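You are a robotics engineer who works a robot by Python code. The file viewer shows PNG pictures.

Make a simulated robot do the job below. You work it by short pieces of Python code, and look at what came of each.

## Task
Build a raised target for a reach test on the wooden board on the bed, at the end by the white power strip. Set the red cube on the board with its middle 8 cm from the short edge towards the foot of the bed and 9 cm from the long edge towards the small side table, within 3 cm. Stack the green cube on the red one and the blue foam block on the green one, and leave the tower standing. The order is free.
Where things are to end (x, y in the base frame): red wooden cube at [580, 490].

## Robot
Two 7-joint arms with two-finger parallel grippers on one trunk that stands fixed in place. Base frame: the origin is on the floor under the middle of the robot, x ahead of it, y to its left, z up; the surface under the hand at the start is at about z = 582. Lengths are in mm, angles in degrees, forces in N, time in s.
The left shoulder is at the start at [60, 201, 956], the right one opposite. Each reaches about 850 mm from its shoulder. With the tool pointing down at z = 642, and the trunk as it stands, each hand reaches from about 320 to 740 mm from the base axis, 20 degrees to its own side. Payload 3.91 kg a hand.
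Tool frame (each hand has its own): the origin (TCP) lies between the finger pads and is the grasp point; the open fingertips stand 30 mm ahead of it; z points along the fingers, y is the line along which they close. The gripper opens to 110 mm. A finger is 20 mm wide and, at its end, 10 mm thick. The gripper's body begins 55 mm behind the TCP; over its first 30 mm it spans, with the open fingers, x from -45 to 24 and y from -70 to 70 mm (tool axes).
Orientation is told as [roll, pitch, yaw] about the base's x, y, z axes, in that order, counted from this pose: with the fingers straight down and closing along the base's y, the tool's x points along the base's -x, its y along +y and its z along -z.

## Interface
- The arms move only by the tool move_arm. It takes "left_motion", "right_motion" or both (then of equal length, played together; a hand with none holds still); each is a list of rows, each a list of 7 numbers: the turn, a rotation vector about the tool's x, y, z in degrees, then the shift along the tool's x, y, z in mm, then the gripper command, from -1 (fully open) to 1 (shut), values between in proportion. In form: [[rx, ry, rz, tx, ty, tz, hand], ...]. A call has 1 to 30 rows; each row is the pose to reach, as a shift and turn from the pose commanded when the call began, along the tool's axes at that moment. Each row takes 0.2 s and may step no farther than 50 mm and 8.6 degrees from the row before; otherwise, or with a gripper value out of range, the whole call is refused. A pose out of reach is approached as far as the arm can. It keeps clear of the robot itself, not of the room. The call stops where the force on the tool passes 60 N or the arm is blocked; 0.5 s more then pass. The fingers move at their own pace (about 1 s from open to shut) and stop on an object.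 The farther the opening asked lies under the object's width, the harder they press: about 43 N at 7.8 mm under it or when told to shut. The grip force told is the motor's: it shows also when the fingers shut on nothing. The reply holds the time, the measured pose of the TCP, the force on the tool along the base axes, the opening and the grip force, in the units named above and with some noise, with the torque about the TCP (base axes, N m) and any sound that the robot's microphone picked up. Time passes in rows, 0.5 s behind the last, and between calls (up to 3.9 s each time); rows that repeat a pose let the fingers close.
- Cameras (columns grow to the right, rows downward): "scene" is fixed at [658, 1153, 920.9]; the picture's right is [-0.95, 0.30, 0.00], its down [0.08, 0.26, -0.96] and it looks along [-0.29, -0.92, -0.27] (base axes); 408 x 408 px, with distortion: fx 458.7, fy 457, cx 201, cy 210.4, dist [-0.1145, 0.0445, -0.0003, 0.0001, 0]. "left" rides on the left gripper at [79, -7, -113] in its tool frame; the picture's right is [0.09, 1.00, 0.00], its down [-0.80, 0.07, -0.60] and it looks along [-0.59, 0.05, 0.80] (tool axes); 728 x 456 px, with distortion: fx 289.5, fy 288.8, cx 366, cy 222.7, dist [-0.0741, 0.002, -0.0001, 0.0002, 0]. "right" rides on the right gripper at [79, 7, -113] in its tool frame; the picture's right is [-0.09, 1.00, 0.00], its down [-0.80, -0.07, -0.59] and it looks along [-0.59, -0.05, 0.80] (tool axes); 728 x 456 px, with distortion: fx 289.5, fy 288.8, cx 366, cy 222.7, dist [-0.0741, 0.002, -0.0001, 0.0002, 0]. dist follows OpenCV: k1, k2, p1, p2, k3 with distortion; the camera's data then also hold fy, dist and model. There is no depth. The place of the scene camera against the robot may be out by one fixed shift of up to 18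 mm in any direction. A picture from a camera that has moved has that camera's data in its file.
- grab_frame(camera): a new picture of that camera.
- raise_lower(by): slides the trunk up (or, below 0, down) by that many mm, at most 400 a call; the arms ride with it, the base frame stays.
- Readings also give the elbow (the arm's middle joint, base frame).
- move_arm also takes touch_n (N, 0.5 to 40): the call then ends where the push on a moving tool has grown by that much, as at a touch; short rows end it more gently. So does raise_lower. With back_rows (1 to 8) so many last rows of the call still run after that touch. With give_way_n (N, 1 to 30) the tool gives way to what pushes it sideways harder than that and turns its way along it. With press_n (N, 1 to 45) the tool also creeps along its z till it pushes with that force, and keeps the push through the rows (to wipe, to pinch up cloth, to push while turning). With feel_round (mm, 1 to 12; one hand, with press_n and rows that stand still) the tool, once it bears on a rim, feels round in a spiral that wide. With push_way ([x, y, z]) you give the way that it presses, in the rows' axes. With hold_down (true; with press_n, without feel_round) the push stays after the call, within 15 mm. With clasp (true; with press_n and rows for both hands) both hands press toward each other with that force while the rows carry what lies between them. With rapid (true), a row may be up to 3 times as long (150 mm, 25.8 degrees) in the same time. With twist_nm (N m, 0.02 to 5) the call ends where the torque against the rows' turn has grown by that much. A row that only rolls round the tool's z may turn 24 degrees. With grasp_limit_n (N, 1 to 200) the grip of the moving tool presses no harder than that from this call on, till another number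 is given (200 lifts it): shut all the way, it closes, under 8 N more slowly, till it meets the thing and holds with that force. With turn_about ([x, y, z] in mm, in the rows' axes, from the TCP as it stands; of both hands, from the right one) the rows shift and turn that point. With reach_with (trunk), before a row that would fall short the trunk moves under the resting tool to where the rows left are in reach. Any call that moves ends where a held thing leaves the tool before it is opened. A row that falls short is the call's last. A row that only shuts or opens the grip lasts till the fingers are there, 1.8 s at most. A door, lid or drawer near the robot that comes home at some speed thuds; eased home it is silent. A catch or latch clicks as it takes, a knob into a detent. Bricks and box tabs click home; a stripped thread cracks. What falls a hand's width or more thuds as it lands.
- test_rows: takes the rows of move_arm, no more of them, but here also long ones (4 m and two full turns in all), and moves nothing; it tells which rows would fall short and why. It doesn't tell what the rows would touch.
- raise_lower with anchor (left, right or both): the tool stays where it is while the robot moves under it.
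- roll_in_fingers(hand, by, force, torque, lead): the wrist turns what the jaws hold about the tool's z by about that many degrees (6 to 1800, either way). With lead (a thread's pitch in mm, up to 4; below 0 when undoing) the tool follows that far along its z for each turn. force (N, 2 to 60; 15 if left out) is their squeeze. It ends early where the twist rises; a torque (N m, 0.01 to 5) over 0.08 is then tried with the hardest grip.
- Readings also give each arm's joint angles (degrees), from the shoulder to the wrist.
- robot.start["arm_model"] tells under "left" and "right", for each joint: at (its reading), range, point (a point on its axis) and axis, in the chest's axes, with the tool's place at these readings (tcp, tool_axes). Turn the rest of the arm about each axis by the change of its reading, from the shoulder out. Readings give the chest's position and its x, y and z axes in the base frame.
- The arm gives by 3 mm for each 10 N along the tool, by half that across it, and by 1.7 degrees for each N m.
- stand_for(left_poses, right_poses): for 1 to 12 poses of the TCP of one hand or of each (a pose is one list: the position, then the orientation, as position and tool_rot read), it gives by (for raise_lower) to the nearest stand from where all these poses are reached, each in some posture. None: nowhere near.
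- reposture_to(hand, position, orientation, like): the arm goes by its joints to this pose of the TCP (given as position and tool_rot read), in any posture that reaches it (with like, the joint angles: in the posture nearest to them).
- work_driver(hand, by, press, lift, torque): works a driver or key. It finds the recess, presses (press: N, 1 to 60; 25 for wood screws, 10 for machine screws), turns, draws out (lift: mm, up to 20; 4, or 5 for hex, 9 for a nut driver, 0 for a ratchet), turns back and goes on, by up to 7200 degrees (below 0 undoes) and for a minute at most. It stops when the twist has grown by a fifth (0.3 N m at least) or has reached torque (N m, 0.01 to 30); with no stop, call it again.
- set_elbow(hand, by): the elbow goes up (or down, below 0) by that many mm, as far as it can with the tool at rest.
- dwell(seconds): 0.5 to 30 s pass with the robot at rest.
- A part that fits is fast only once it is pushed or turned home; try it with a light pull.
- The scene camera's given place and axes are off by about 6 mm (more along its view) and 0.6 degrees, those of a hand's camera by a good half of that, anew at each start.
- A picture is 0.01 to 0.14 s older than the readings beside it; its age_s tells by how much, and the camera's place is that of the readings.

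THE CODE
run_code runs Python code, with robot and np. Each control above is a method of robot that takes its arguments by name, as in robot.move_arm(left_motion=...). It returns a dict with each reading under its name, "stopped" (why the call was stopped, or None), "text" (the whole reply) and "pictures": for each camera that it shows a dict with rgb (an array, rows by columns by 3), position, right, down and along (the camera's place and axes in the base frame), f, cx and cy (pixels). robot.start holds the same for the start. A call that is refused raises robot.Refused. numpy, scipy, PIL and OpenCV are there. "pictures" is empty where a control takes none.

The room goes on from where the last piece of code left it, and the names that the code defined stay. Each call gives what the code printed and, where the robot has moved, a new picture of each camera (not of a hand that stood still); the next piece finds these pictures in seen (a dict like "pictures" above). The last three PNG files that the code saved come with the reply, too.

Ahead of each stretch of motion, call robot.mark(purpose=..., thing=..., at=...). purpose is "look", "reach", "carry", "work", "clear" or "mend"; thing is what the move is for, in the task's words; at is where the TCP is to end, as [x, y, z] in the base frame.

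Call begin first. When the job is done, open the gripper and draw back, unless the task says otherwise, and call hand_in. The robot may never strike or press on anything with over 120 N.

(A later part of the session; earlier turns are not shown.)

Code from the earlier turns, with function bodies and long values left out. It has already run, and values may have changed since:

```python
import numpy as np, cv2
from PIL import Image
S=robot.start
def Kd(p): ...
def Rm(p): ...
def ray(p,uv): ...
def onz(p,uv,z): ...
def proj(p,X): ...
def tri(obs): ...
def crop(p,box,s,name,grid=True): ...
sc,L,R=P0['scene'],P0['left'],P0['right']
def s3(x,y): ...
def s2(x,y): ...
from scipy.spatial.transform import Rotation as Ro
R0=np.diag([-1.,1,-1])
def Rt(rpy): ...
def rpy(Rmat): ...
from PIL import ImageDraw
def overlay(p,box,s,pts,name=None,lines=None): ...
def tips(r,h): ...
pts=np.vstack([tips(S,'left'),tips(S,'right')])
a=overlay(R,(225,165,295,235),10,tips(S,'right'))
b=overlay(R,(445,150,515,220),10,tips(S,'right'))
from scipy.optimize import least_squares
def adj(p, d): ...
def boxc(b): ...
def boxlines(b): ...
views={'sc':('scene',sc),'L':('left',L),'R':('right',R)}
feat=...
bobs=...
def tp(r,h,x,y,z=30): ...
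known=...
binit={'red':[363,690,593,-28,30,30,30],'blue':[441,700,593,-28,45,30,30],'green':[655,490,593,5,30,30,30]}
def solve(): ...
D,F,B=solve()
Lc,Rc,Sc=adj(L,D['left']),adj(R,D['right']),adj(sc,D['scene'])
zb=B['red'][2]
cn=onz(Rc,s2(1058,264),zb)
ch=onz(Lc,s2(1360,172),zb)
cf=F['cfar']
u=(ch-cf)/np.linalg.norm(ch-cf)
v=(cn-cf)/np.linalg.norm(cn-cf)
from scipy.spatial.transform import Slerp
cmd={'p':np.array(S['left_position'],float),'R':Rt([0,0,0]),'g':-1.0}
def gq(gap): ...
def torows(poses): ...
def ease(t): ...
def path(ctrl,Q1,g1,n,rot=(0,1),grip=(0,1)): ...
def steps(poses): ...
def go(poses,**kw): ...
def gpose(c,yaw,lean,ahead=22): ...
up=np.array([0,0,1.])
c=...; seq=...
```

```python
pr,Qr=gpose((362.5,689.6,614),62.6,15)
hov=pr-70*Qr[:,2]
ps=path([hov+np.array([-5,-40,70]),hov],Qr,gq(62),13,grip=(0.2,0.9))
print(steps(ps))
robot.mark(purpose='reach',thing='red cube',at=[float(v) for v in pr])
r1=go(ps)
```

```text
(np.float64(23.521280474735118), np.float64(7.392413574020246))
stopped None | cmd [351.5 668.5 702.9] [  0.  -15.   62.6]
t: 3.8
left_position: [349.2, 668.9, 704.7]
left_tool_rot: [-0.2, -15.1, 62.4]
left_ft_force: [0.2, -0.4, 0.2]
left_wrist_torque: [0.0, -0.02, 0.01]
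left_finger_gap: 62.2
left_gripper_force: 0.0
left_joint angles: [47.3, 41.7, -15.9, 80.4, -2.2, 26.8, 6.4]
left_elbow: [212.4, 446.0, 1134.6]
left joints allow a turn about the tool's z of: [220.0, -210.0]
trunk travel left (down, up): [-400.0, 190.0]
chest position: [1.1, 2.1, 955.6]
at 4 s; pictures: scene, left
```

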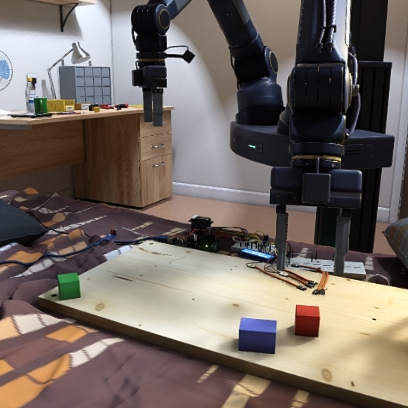

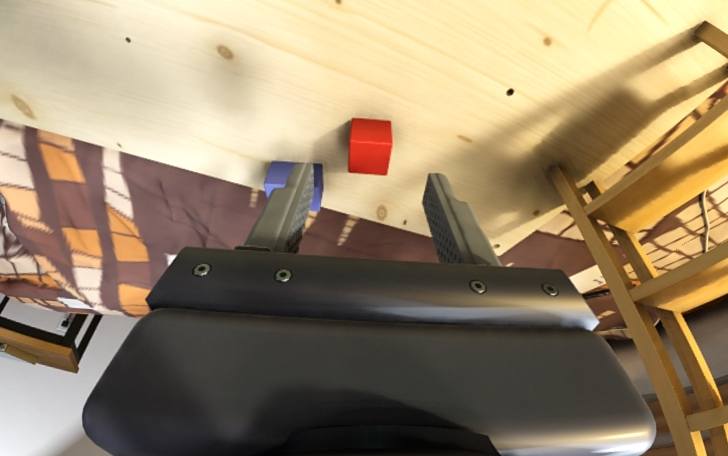

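```python
L1=seen['left'];L1c=adj(L1,D['left'])
print(L1['position'],r1['pictures']['left']['position'],L1['age_s'])
overlay(L1c,(335,105,405,185),10,None,'a.png',boxlines(B['red']))
overlay(L1c,(255,145,335,220),10,None,'b.png',boxlines(B['blue']))
print({k:proj(L1c,v)[0] for k,v in F.items()})
print('rack leg',onz(L1c,(555,168),599),onz(L1c,(703,28),599),onz(Lc,s2(1226,33),599))
crop(L1,(100,0,560,240),3,'c.png')
```

```text
Traceback (most recent call last):
  File "code8", line 3, in <module>
    print(L1['position'],r1['pictures']['left']['position'],L1['age_s'])
                         ~~~~~~~~~~~~~~^^^^^^^^
KeyError: 'left'
at 4 s; pictures: none, as the robot has not moved
```

```python
print(L1['position'],L1['age_s'],np.array(r1['left_position'])+Rt(r1['left_tool_rot'])@np.array([79,-7,-113]))
overlay(L1c,(335,105,405,185),10,None,'a.png',boxlines(B['red']))
overlay(L1c,(255,145,335,220),10,None,'b.png',boxlines(B['blue']))
print({k:proj(L1c,v)[0] for k,v in F.items()})
print('rack leg',onz(L1c,(555,168),599),onz(L1c,(703,28),599),onz(Lc,s2(1226,33),599))
crop(L1,(100,0,560,240),3,'c.png')
```

```text
[308.5 570.2 792.6] 0.055 [306.1 572.2 793.2]
{'hole': array([47606209.2, 46795591.8]), 'dot': array([125.5,  40.4]), 'dot2': array([ 158.3, -158.8]), 'dot3': array([509.5,  91.2]), 'knot': array([381.2, 212.1]), 'knot2': array([ 20.1, 107. ]), 'knot3': array([222.7,  52.1]), 'cfar': array([-53., 105.])}
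rack leg [223.7 780.  599. ] [133.3 686.7 599. ] [225.5 778.6 599. ]
at 4 s; pictures: a.png, b.png, c.png
```

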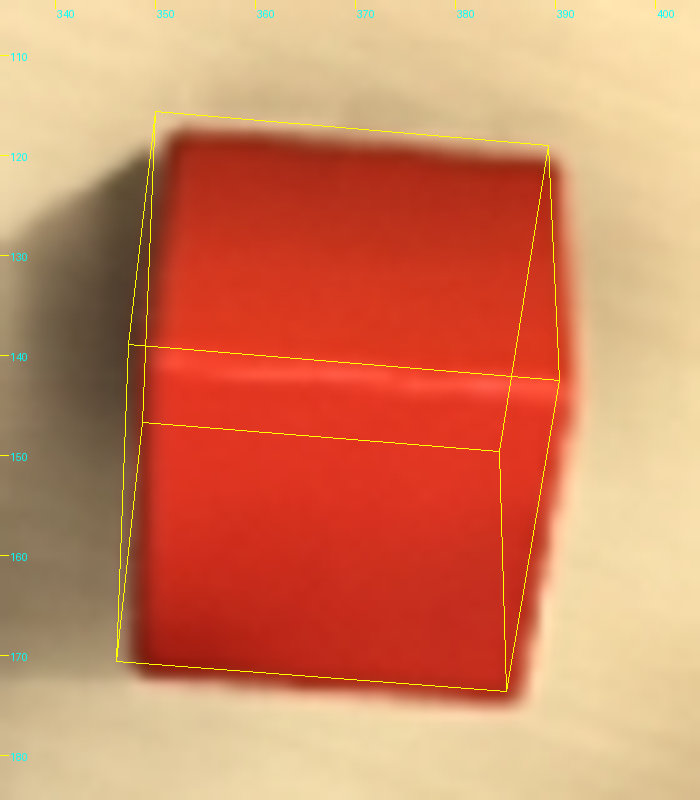

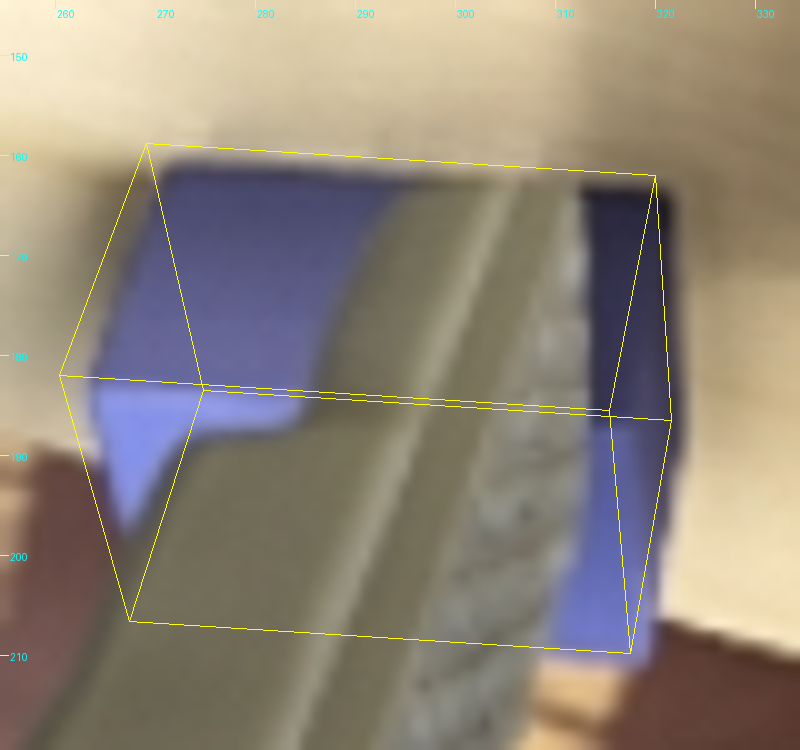

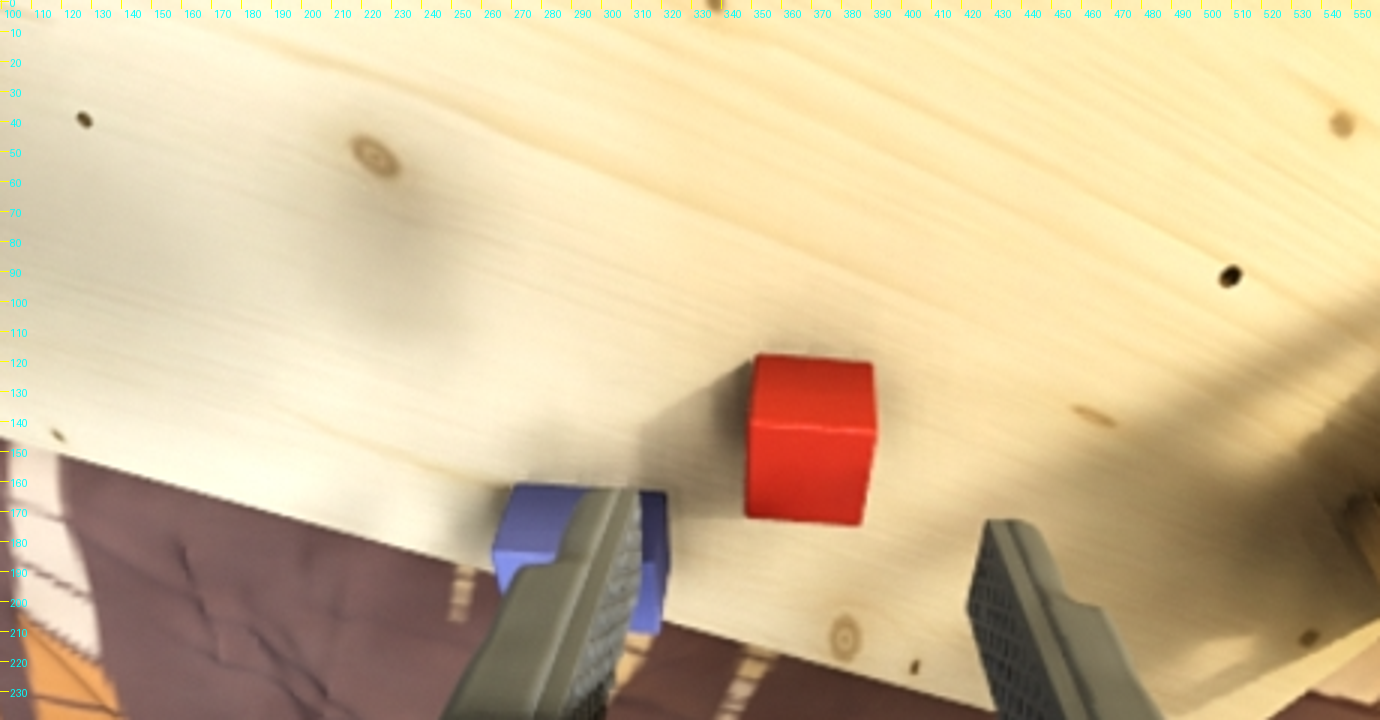

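```python
views['L1']=('left',L1)
feat['dot'].append(('L1',(127.7,39.4)));feat['dot3'].append(('L1',(509.8,91.7)));feat['knot'].append(('L1',(381.3,212.2)));feat['knot3'].append(('L1',(224.7,51.8)))
bobs['red']+=[('L1',(1,-1,0),(351.3,117.2)),('L1',(-1,-1,0),(390.6,120.2)),('L1',(-1,-1,1),(392,143.5)),('L1',(1,-1,1),(349,140.5)),('L1',(1,1,1),(347.5,172.2)),('L1',(-1,1,1),(386.7,175.2))]
bobs['blue']+=[('L1',(1,-1,0),(270.5,160.2)),('L1',(-1,-1,0),(321.8,163.2)),('L1',(1,-1,1),(263.3,183.3)),('L1',(-1,1,1),(313.5+6,211.2))]
D,F,B=solve()
b=B['red'];zb=b[2]
pr,Qr=gpose((b[0],b[1],zb+15),b[3]+90,15)
assert np.linalg.norm(pr-np.array([359.9,684.5,635.3]))<4
ps=path([pr],Qr,cmd['g'],6)
robot.mark(purpose='reach',thing='red cube',at=[float(v) for v in pr])
ps+=[(pr,Qr,1.0)]
r2=go(ps,grasp_limit_n=15)
```

```text
rms 0.5501625502676741 plane [598.3   0.6   1.8] [1.2 3.3 2.7]
{'scene': [11.91, 8.97, 5.39, -0.27, -0.46, -0.46], 'left': [-0.79, 0.53, -0.17, 0.18, 0.12, 0.08], 'right': [0.73, -0.2, -0.8, 0.19, 0.33, 0.12]}
red [361.9 690.8 598.5 -27.2  29.3  28.4  29.5]
blue [437.  705.1 598.6 -26.8  43.6  29.4  29. ]
green [654.8 498.6 598.3   6.3  28.9  28.8  28.7]
stopped None | cmd [359.3 685.8 634.8] [  0.  -15.   62.8]
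t: 7.9
left_position: [357.7, 685.4, 635.5]
left_tool_rot: [0.1, -14.8, 62.7]
left_ft_force: [0.9, -0.2, 0.5]
left_wrist_torque: [0.03, -0.03, -0.02]
left_finger_gap: 29.3
left_gripper_force: 12.2
left_joint angles: [50.5, 52.8, -14.7, 71.5, -0.9, 24.5, 6.2]
left_elbow: [228.5, 467.0, 1076.9]
left joints allow a turn about the tool's z of: [220.0, -210.0]
trunk travel left (down, up): [-400.0, 190.0]
chest position: [1.1, 2.2, 955.6]
at 8 s; pictures: scene, left
```

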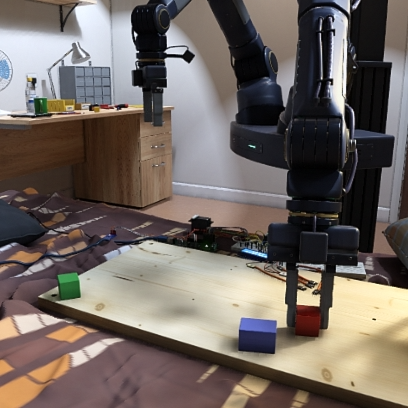

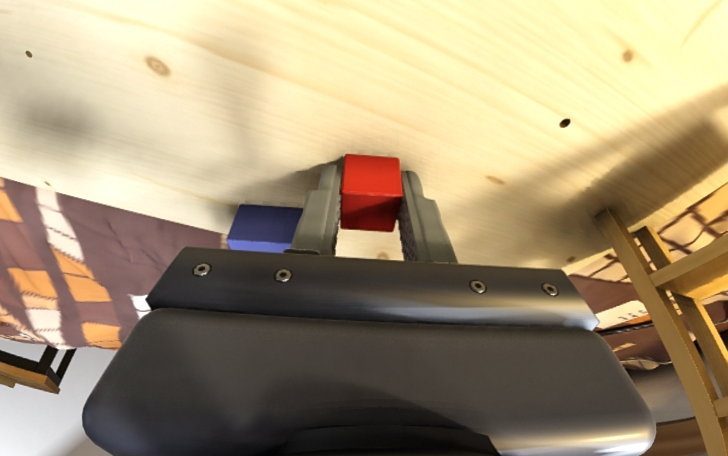

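```python
Lg=seen['left']
TY=45.0;TC=np.array([580.,488.])
pp,Qp=gpose((TC[0],TC[1],zb+15),TY,15)
robot.mark(purpose='carry',thing='red cube',at=[float(v) for v in pp])
ps=path([cmd['p']+95*up,pp+105*up,pp+10*up],Qp,1.0,15,rot=(0.15,0.85))
print(steps(ps))
r3=go(ps)
if r3['stopped'] is None and 26<r3['left_finger_gap']<32:
    ps=[(pp+h*up,Qp,1.0) for h in (6,3,1,-1,-2.5,-4)]
    r4=go(ps,touch_n=2.5)
```

```text
(np.float64(35.7473662994042), np.float64(2.534722909540797))
stopped None | cmd [576.  484.  644.8] [  0. -15.  45.]
t: 11.2
left_position: [575.6, 484.0, 645.7]
left_tool_rot: [-0.2, -14.7, 45.0]
left_ft_force: [0.7, 0.5, -0.6]
left_wrist_torque: [0.0, 0.01, -0.03]
left_finger_gap: 29.7
left_gripper_force: 12.6
left_joint angles: [18.2, 62.5, -21.6, 65.8, -6.7, 29.9, 23.6]
left_elbow: [342.8, 341.5, 1070.7]
left joints allow a turn about the tool's z of: [230.0, -180.0]
trunk travel left (down, up): [-400.0, 190.0]
chest position: [2.2, 1.0, 954.3]
stopped stopped in row 5 (left hand): the force on the tool changed by as much as was asked; the commanded pose now lies on the row's line, as far along as the tool got | cmd [576.  484.  630.8] [  0. -15.  45.]
t: 12.8
left_position: [575.5, 482.5, 636.1]
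left_tool_rot: [-0.2, -14.8, 45.0]
left_ft_force: [0.6, -0.1, 1.0]
left_wrist_torque: [0.0, -0.03, 0.0]
left_finger_gap: 29.7
left_gripper_force: 12.9
left_joint angles: [18.7, 63.8, -21.5, 65.1, -6.6, 29.1, 23.7]
left_elbow: [349.5, 346.0, 1061.5]
left joints allow a turn about the tool's z of: [230.0, -180.0]
trunk travel left (down, up): [-400.0, 190.0]
chest position: [2.2, 0.9, 954.3]
stopped in row 5 (left hand): the force on the tool changed by as much as was asked; the commanded pose now lies on the row's line, as far along as the tool got
at 13 s; pictures: scene, left
```

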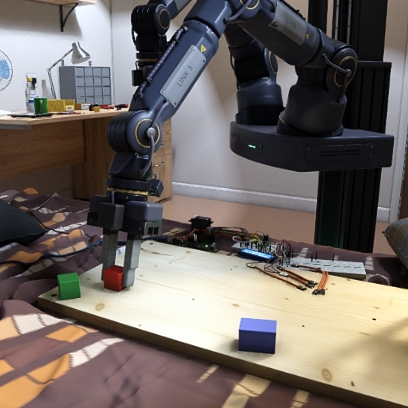

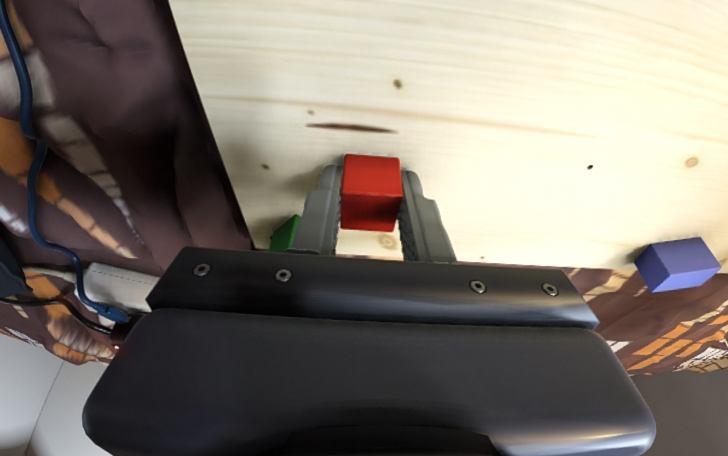

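```python
Lr=seen['left']
cmd['p']=np.array([576.,484.,635.5]);cmd['R']=Qp.copy()
b=B['green'];pg,Qg=gpose((b[0],b[1],zb+15),b[3],22)
hov=pg-70*Qg[:,2]
robot.mark(purpose='clear',thing='red cube',at=[float(v) for v in cmd['p']+40*up])
p0=cmd['p'].copy()
r5=go([(p0,Qp,gq(58))]+[(p0+h*up,Qp,gq(58)) for h in (5,18,36)])
robot.mark(purpose='reach',thing='green cube',at=[float(v) for v in pg])
ps=path([cmd['p']+35*up,hov],Qg,gq(58),9)
print(steps(ps))
r6=go(ps)
```

```text
stopped None | cmd [576.  484.  671.5] [  0. -15.  45.]
t: 14.4
left_position: [575.9, 482.9, 673.3]
left_tool_rot: [-0.2, -14.8, 44.8]
left_ft_force: [-0.1, 0.1, -0.1]
left_wrist_torque: [0.0, 0.01, 0.02]
left_finger_gap: 57.8
left_gripper_force: 0.2
left_joint angles: [16.9, 59.3, -21.9, 67.3, -6.8, 31.8, 23.5]
left_elbow: [337.3, 340.2, 1089.8]
left joints allow a turn about the tool's z of: [220.0, -180.0]
trunk travel left (down, up): [-400.0, 190.0]
chest position: [2.1, 0.9, 954.3]
(np.float64(10.456485771423921), np.float64(6.524973417829465))
stopped None | cmd [620.5 494.8 698.8] [ -0.  -22.    6.3]
t: 16.7
left_position: [619.2, 494.0, 700.1]
left_tool_rot: [-0.2, -22.1, 6.3]
left_ft_force: [1.1, -0.6, -1.0]
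left_wrist_torque: [-0.05, 0.01, 0.01]
left_finger_gap: 57.8
left_gripper_force: 0.0
left_joint angles: [31.2, 57.4, 0.4, 60.5, -12.9, 32.0, -19.5]
left_elbow: [302.7, 400.9, 1078.7]
left joints allow a turn about the tool's z of: [170.0, -230.0]
trunk travel left (down, up): [-400.0, 190.0]
chest position: [2.1, 1.1, 954.3]
at 17 s; pictures: scene, left
```

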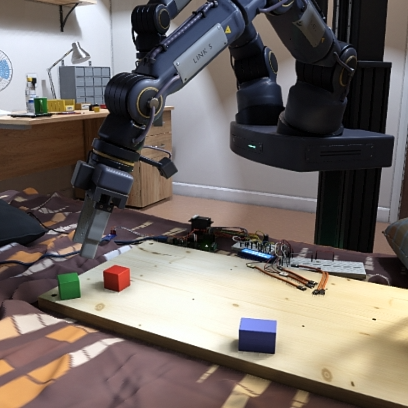

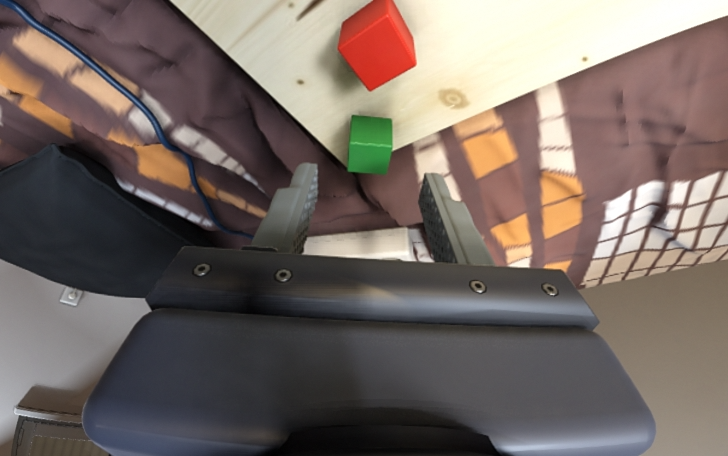

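```python
L2=seen['left'];S2=seen['scene'];L2c=adj(L2,D['left']);S2c=adj(S2,D['scene'])
red2=np.array([579.6,487,zb,45,29.5,29.5,29.5])
overlay(L2c,(335,105,405,185),10,None,'a.png',boxlines(B['green']))
overlay(L2c,(325,0,430,100),9,None,'b.png',boxlines(red2))
overlay(S2c,(45,255,140,305),12,None,'c.png',boxlines(red2)+boxlines(B['green']))
print(L2['position'],proj(L2c,F['knot2']))
```

```text
[505.3 473.9 773.8] [[452.   97.9]]
at 17 s; pictures: a.png, b.png, c.png
```

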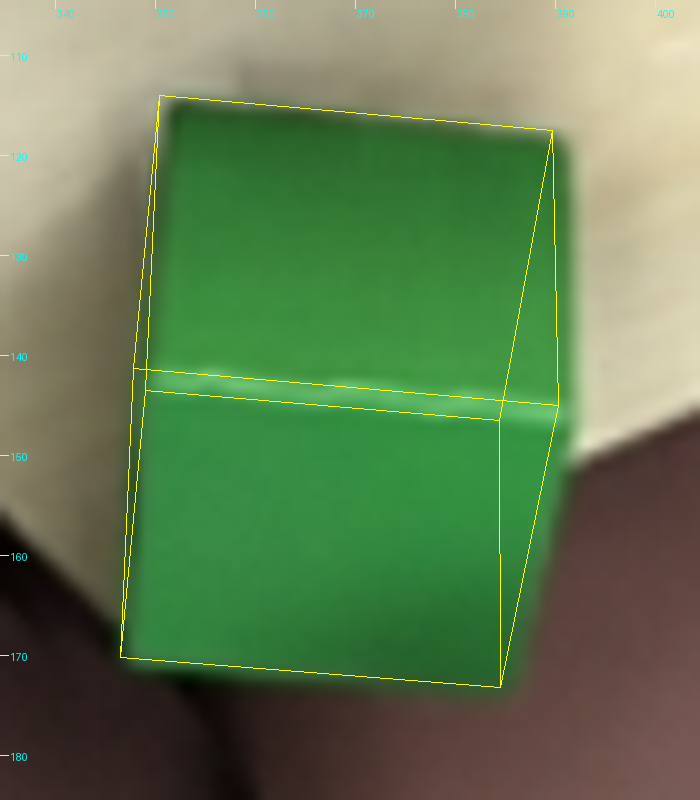

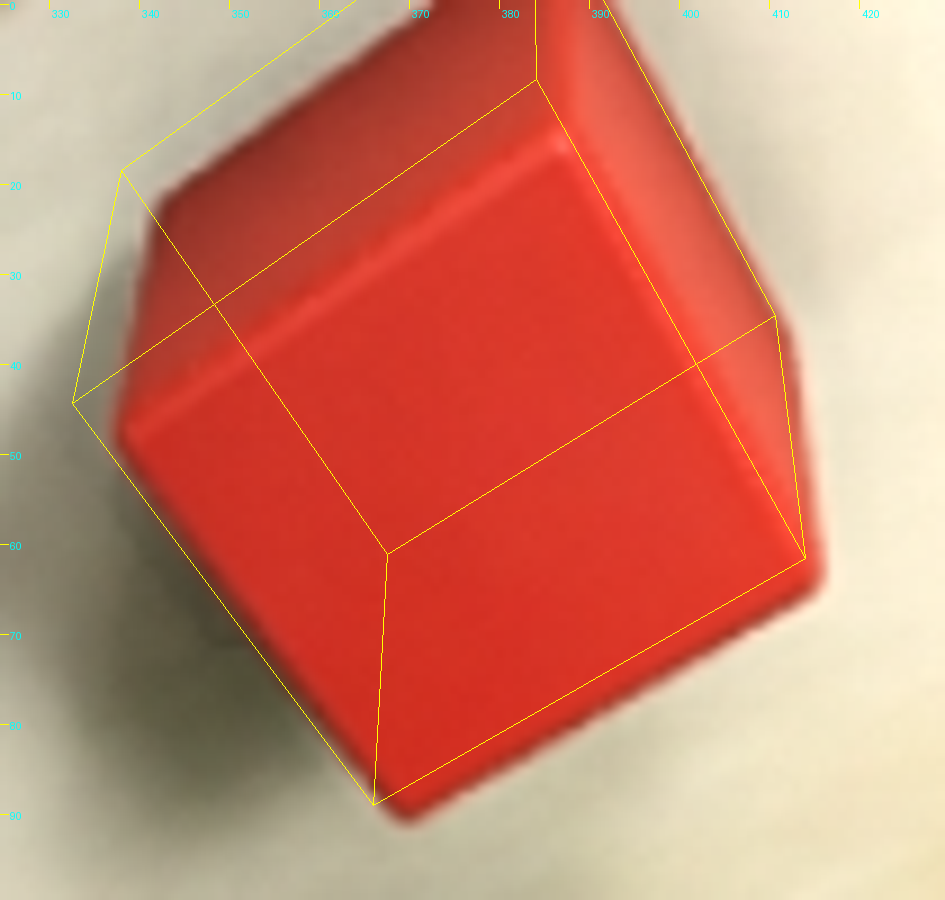

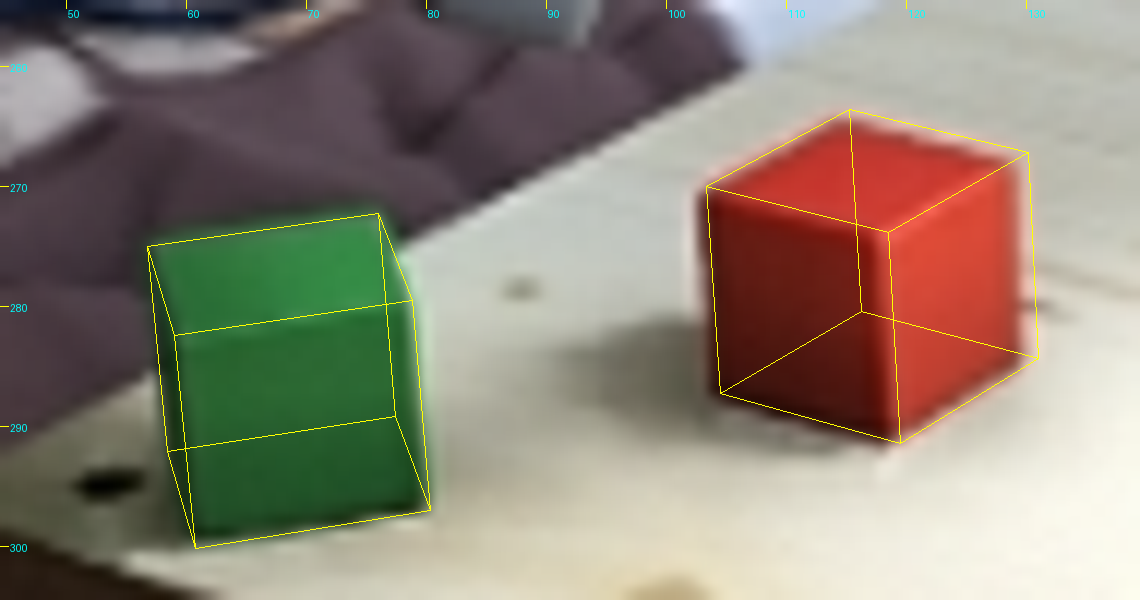

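```python
views['L2']=('left',L2)
feat['knot2'].append(('L2',(453,98.5)))
bobs['green']+=[('L2',(-1,-1,0),(351.3,114.2)),('L2',(-1,1,0),(391.5,118)),('L2',(-1,1,1),(392,146)),('L2',(-1,-1,1),(348.8,142)),('L2',(1,-1,1),(347,171.7)),('L2',(1,1,1),(386,174.7))]
binit['red2']=list(red2)
bobs['red2']=[('L2',(-1,-1,0),(341.7,21.7)),('L2',(-1,-1,1),(336.8,48)),('L2',(1,-1,1),(369.5,91.7)),('L2',(1,1,1),(416.6,64.7)),('L2',(1,1,0),(412.3,36.7)),('L2',(-1,1,1),(387,14.5)),
 ('sc',(1,-1,1),(102.5,270.3)),('sc',(-1,-1,1),(114.7,264.3)),('sc',(-1,1,1),(129.3,268)),('sc',(1,1,1),(117.5,274.2)),('sc',(1,1,0),(118.5,291.7)),('sc',(1,-1,0),(103.7,287.7)),('sc',(-1,1,0),(129.7,284.5))]
D,F,B=solve();L2c=adj(L2,D['left'])
def dl(a,b,c):
    a=onz(L2c,a,zb)[:2];b=onz(L2c,b,zb)[:2];t=(b-a)/np.linalg.norm(b-a);w=c-a;return abs(t[0]*w[1]-t[1]*w[0]),np.degrees(np.arctan2(t[1],t[0]))
print('short edge',dl((169,0),(335,156),B['red2'][:2]),'long edge',dl((393,150.5),(727,21),B['red2'][:2]))
b=B['green'];pg2,Qg=gpose((b[0],b[1],zb+15),b[3],22)
assert np.linalg.norm(pg2-pg)<4
pg=pg2
robot.mark(purpose='reach',thing='green cube',at=[float(v) for v in pg])
ps=path([pg],Qg,cmd['g'],6)+[(pg,Qg,1.0)]
r7=go(ps,grasp_limit_n=15)
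```

```text
rms 0.5472053147571024 plane [598.9   2.2   2.1] [1.1 2.5 2.7]
{'scene': [12.83, 8.4, 6.24, -0.29, -0.52, -0.42], 'left': [-0.94, 0.41, -0.01, 0.14, 0.17, 0.05], 'right': [0.38, -0.46, -0.83, 0.1, 0.45, 0.1]}
red [361.9 690.6 598.9 -27.1  29.3  28.3  29.4]
blue [436.8 705.  599.1 -26.7  43.6  29.4  28.9]
green [654.6 499.4 599.1   6.2  29.3  29.2  29. ]
red2 [580.8 488.8 599.   45.3  28.9  28.8  29.8]
short edge (np.float64(84.44858656033405), np.float64(45.27261052974454)) long edge (np.float64(87.51905229751146), np.float64(133.96496611878996))
stopped None | cmd [646.4 498.5 633.9] [  0.  -22.    6.2]
t: 20.6
left_position: [646.8, 496.2, 634.9]
left_tool_rot: [0.2, -21.7, 6.4]
left_ft_force: [-1.7, 0.0, 0.8]
left_wrist_torque: [-0.06, 0.02, 0.02]
left_finger_gap: 29.5
left_gripper_force: 11.9
left_joint angles: [31.9, 70.0, 0.7, 46.5, -12.7, 33.7, -20.7]
left_elbow: [329.5, 399.9, 1008.7]
left joints allow a turn about the tool's z of: [170.0, -220.0]
trunk travel left (down, up): [-400.0, 190.0]
chest position: [2.1, 1.1, 954.3]
at 21 s; pictures: scene, left
```

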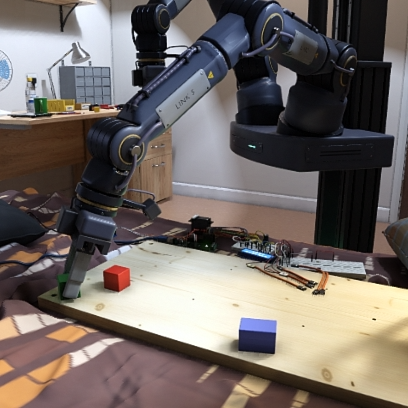

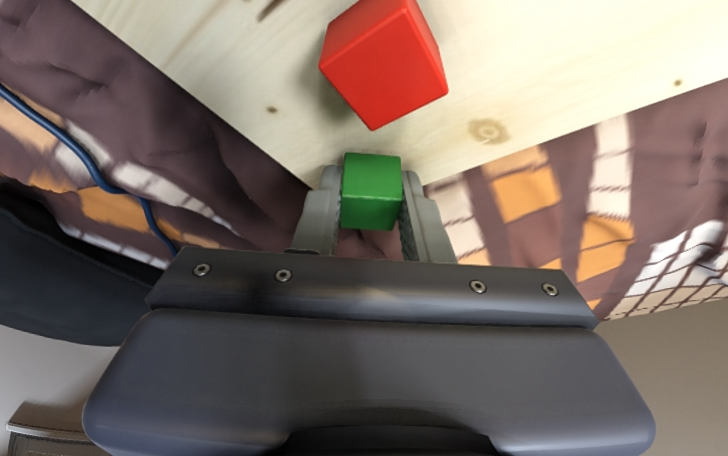

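```python
TC=np.array([580.5,488.5]);zb=598.7
pp,Qp=gpose((TC[0],TC[1],zb+45),TY,22)
ps=path([cmd['p']+75*up,pp+50*up,pp+10*up],Qp,1.0,11,rot=(0.2,0.95))
print(steps(ps))
for p,Q,g in ps: 
    c=p+22*Q[:,2];print(np.round(np.linalg.norm(c[:2]-TC),1),np.round(c[2]-15-(zb+30),1),end=' | ')
robot.mark(purpose='carry',thing='green cube',at=[float(v) for v in pp])
r8=go(ps)
```

```text
(np.float64(17.51698782224888), np.float64(7.013715824170167))
74.8 -27.2 | 74.3 -18.9 | 72.1 -6.8 | 66.8 7.5 | 56.9 21.4 | 42.4 31.4 | 25.5 34.7 | 10.7 30.3 | 2.5 21.0 | 0.2 13.0 | 0.0 10.0 | stopped None | cmd [574.7 482.7 674.1] [  0. -22.  45.]
t: 23.1
left_position: [572.9, 479.6, 674.5]
left_tool_rot: [-0.1, -21.9, 45.1]
left_ft_force: [-0.7, -0.4, -0.6]
left_wrist_torque: [0.0, 0.01, 0.01]
left_finger_gap: 29.5
left_gripper_force: 12.5
left_joint angles: [12.3, 58.4, -27.4, 74.6, -7.0, 20.4, 26.9]
left_elbow: [339.2, 320.8, 1103.3]
left joints allow a turn about the tool's z of: [240.0, -190.0]
trunk travel left (down, up): [-400.0, 190.0]
chest position: [2.1, 0.9, 954.3]
at 23 s; pictures: scene, left
```

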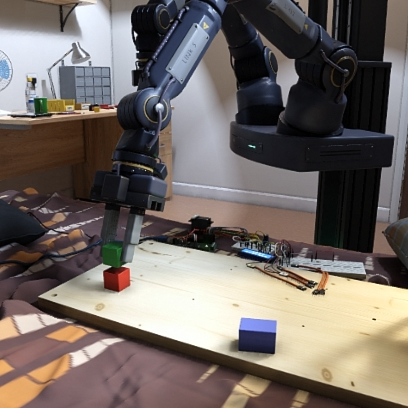

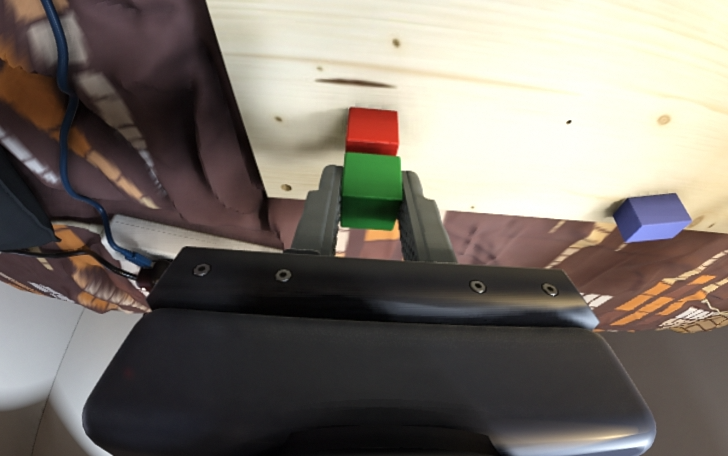

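```python
L3=seen['left'];S3=seen['scene'];L3c=adj(L3,D['left']);S3c=adj(S3,D['scene'])
gexp=np.array([TC[0],TC[1],zb+40,45,29.5,29.5,29.5])
overlay(L3c,(320,95,425,240),7,None,'a.png',boxlines(B['red2'])+boxlines(gexp))
overlay(S3c,(85,230,145,300),14,None,'b.png',boxlines(B['red2'])+boxlines(gexp))
print(L3['position'],cmd['p']+cmd['R']@np.array([79,-7,-113]))
```

```text
[497.  394.2 750.8] [497.9 396.  749.3]
at 23 s; pictures: a.png, b.png
```

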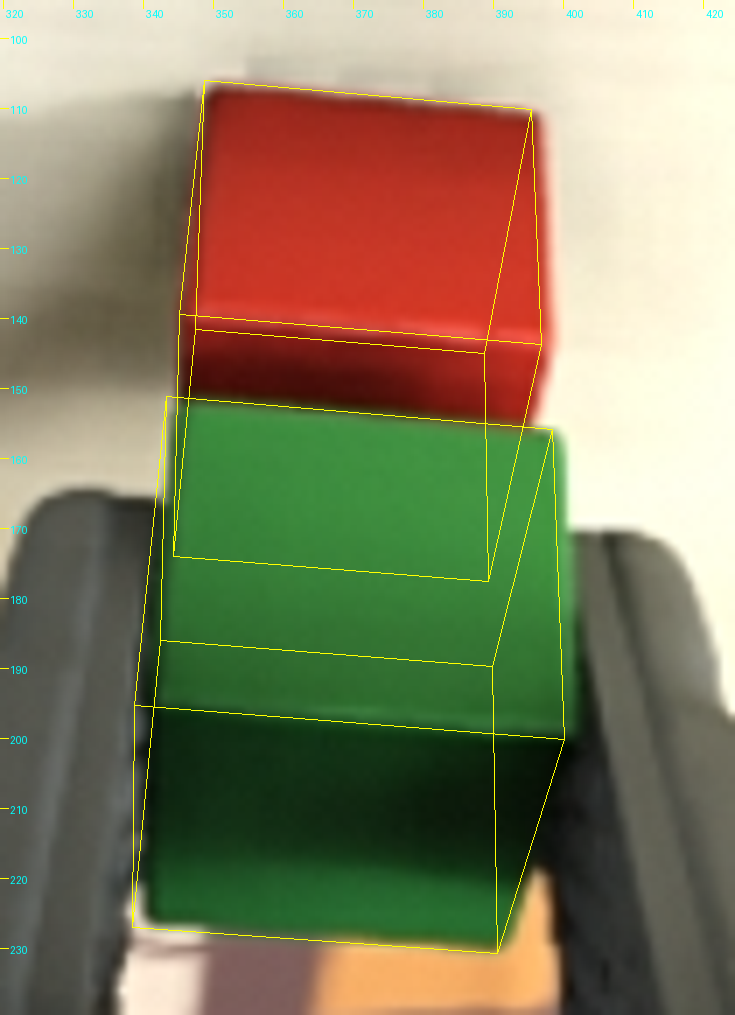

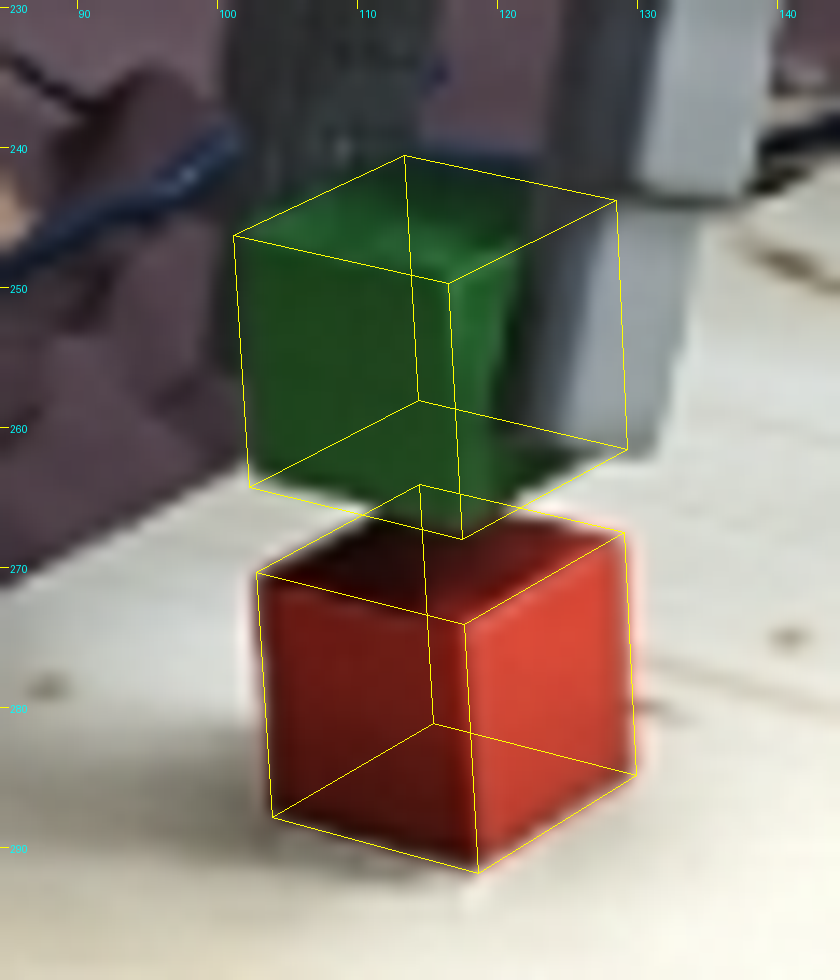

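```python
robot.mark(purpose='carry',thing='green cube',at=[float(v) for v in pp])
r9=go([(pp+h*up,Qp,1.0) for h in (6,3,1,-1,-2.5,-4)],touch_n=2.5)
zt=r9['left_position'][2]
if r9['stopped'] and 'force on the tool changed' in r9['stopped'] and abs(zt-(pp[2]+1))<2.5:
    cmd['p']=np.array([pp[0],pp[1],zt-0.6]);cmd['R']=Qp.copy();p0=cmd['p'].copy()
    robot.mark(purpose='clear',thing='green cube',at=[float(v) for v in p0+40*up])
    r10=go([(p0,Qp,gq(72))]+[(p0+h*up,Qp,gq(72)) for h in (5,20,40)])
    b=B['blue'];pb,Qb=gpose((b[0],b[1],zb+15),b[3]+90,18)
    hov=pb-65*Qb[:,2]
    robot.mark(purpose='reach',thing='blue foam block',at=[float(v) for v in pb])
    ps=path([cmd['p']+np.array([-10,15,40]),hov-45*Qb[:,2],hov],Qb,gq(72),11,rot=(0.15,0.9))
    print(steps(ps))
    r11=go(ps)
```

```text
stopped stopped in row 6 (left hand): the force on the tool changed by as much as was asked; the commanded pose now lies on the row's line, as far along as the tool got | cmd [574.7 482.7 660.1] [ -0. -22.  45.]
t: 24.8
left_position: [574.1, 481.7, 665.2]
left_tool_rot: [-0.2, -21.9, 45.0]
left_ft_force: [0.6, 0.0, 0.1]
left_wrist_torque: [0.03, -0.01, -0.01]
left_finger_gap: 29.5
left_gripper_force: 12.4
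left_joint angles: [12.9, 59.7, -27.2, 73.9, -6.9, 19.6, 26.9]
left_elbow: [344.2, 319.9, 1091.2]
left joints allow a turn about the tool's z of: [240.0, -190.0]
trunk travel left (down, up): [-400.0, 190.0]
chest position: [2.1, 0.8, 954.3]
stopped in row 6 (left hand): the force on the tool changed by as much as was asked; the commanded pose now lies on the row's line, as far along as the tool got
stopped None | cmd [574.7 482.7 704.6] [ -0. -22.  45.]
t: 26.7
left_position: [572.1, 481.0, 704.0]
left_tool_rot: [-0.1, -21.9, 45.0]
left_ft_force: [-0.3, 1.2, 0.4]
left_wrist_torque: [0.03, -0.01, 0.02]
left_finger_gap: 72.6
left_gripper_force: 0.1
left_joint angles: [10.9, 54.7, -27.9, 75.8, -7.3, 23.0, 26.3]
left_elbow: [331.3, 316.7, 1120.7]
left joints allow a turn about the tool's z of: [230.0, -190.0]
trunk travel left (down, up): [-400.0, 190.0]
chest position: [2.2, 0.9, 954.2]
(np.float64(36.175741148654204), np.float64(3.3662602526400596))
stopped None | cmd [424.7 680.9 696.4] [  0.  -18.   63.3]
t: 29.2
left_position: [423.9, 681.4, 695.6]
left_tool_rot: [0.2, -17.8, 63.4]
left_ft_force: [-0.9, 0.0, -0.2]
left_wrist_torque: [-0.01, -0.02, 0.0]
left_finger_gap: 72.6
left_gripper_force: 0.1
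left_joint angles: [40.2, 50.4, -21.0, 67.2, -0.4, 30.7, 13.1]
left_elbow: [258.7, 430.4, 1100.6]
left joints allow a turn about the tool's z of: [220.0, -190.0]
trunk travel left (down, up): [-400.0, 190.0]
chest position: [1.8, 1.4, 954.3]
at 29 s; pictures: scene, left
```

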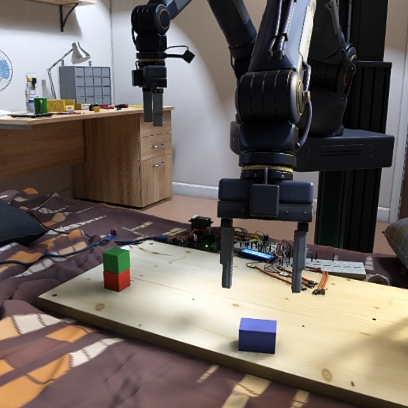

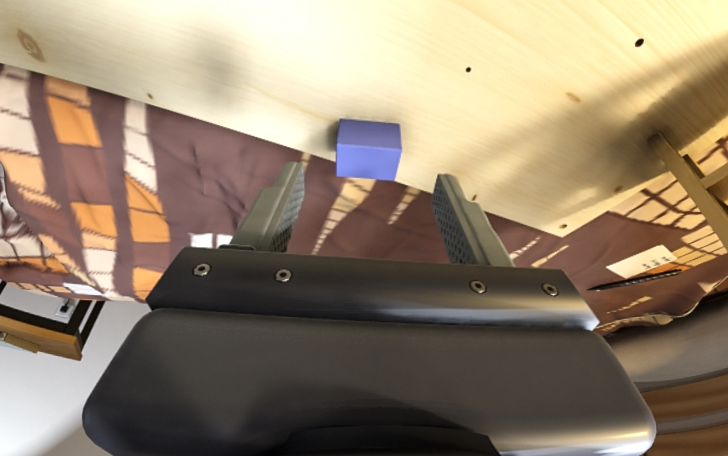

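```python
L4=seen['left'];S4=seen['scene'];L4c=adj(L4,D['left']);S4c=adj(S4,D['scene'])
g2=np.array([TC[0],TC[1],zb+30,45,29.5,29.5,29.5])
overlay(L4c,(325,105,415,190),10,None,'a.png',boxlines(B['blue']))
overlay(S4c,(85,235,145,300),14,None,'b.png',boxlines(B['red2'])+boxlines(g2))
print(onz(L4c,(468.5,69.5),zb),onz(L4c,(639.5,42),zb),F['dot3'])
```

```text
[359.3 679.  598.7] [257.6 692.8 598.7] [257.6 693.6 598.7]
at 29 s; pictures: a.png, b.png
```

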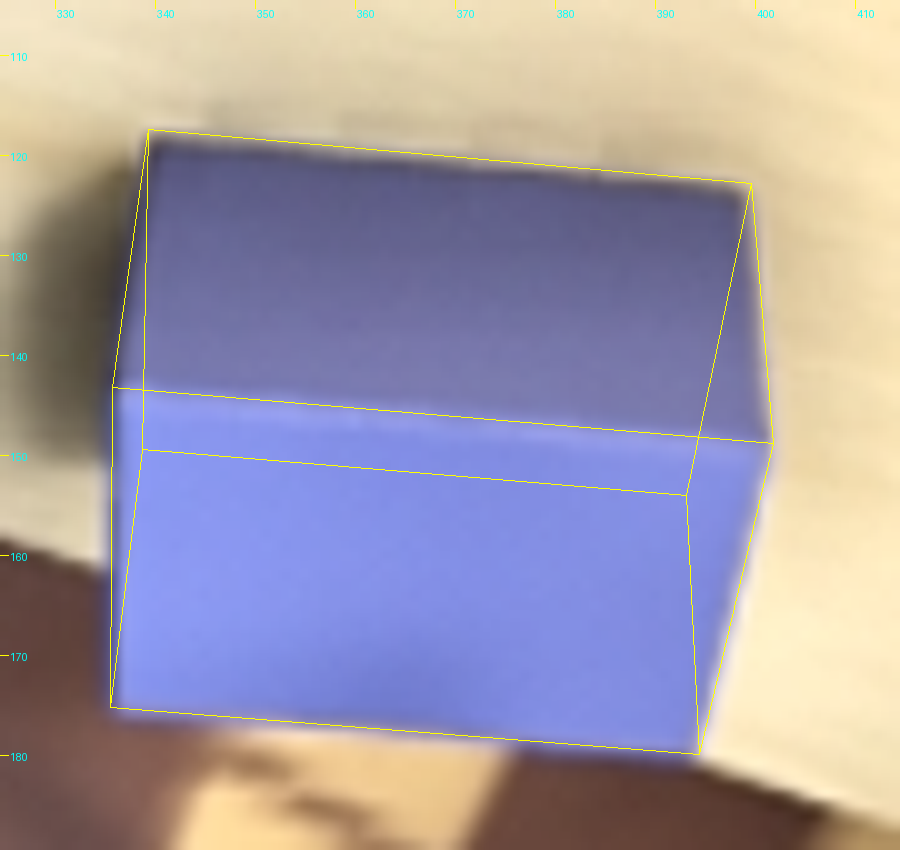

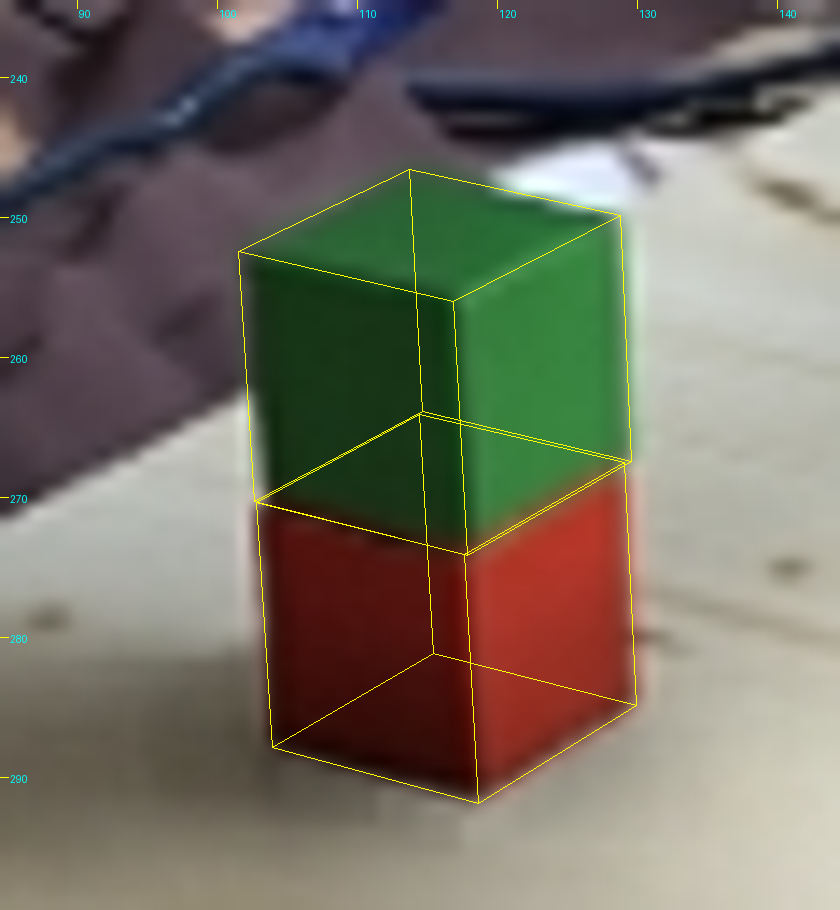

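```python
pb,Qb=gpose((437.2,705.4,zb+15),63.3,18)
robot.mark(purpose='reach',thing='blue foam block',at=[float(v) for v in pb])
r12=go(path([pb],Qb,cmd['g'],6)+[(pb,Qb,1.0)],grasp_limit_n=8)
```

```text
stopped None | cmd [434.1 699.3 634.6] [  0.  -18.   63.3]
t: 34.7
left_position: [432.6, 697.9, 633.4]
left_tool_rot: [0.1, -17.9, 63.4]
left_ft_force: [0.5, 0.8, 0.3]
left_wrist_torque: [-0.01, -0.02, 0.03]
left_finger_gap: 30.1
left_gripper_force: 4.5
left_joint angles: [44.3, 60.6, -19.2, 57.3, 0.8, 29.7, 12.3]
left_elbow: [273.8, 453.3, 1038.4]
left joints allow a turn about the tool's z of: [210.0, -190.0]
trunk travel left (down, up): [-400.0, 190.0]
chest position: [1.8, 1.4, 954.3]
at 35 s; pictures: scene, left
```

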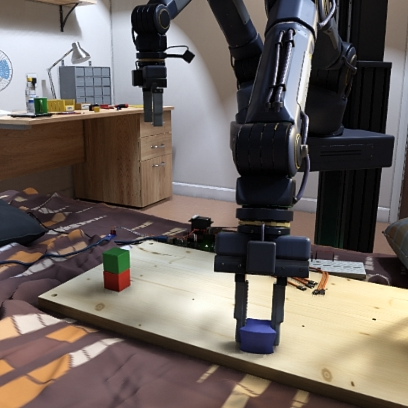

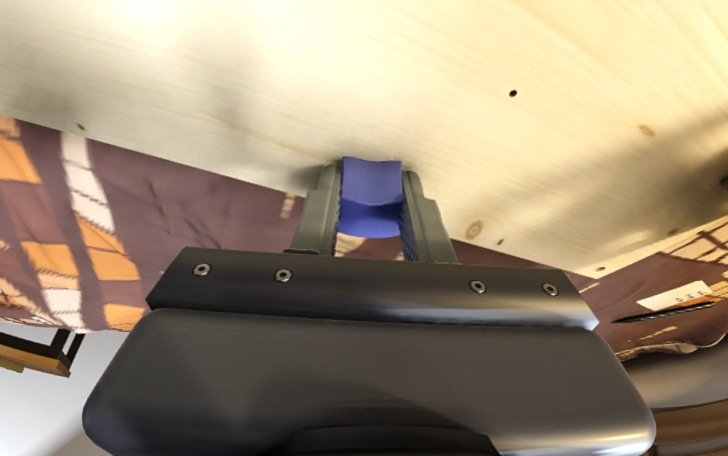

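```python
L5=seen['left'];S5=seen['scene']
overlay(adj(L5,D['left']),(305,135,440,255),7,None,'a.png',boxlines(B['blue']))
overlay(adj(S5,D['scene']),(220,295,300,365),12,None,'b.png',boxlines(B['blue']))
```

```text
at 35 s; pictures: a.png, b.png
```

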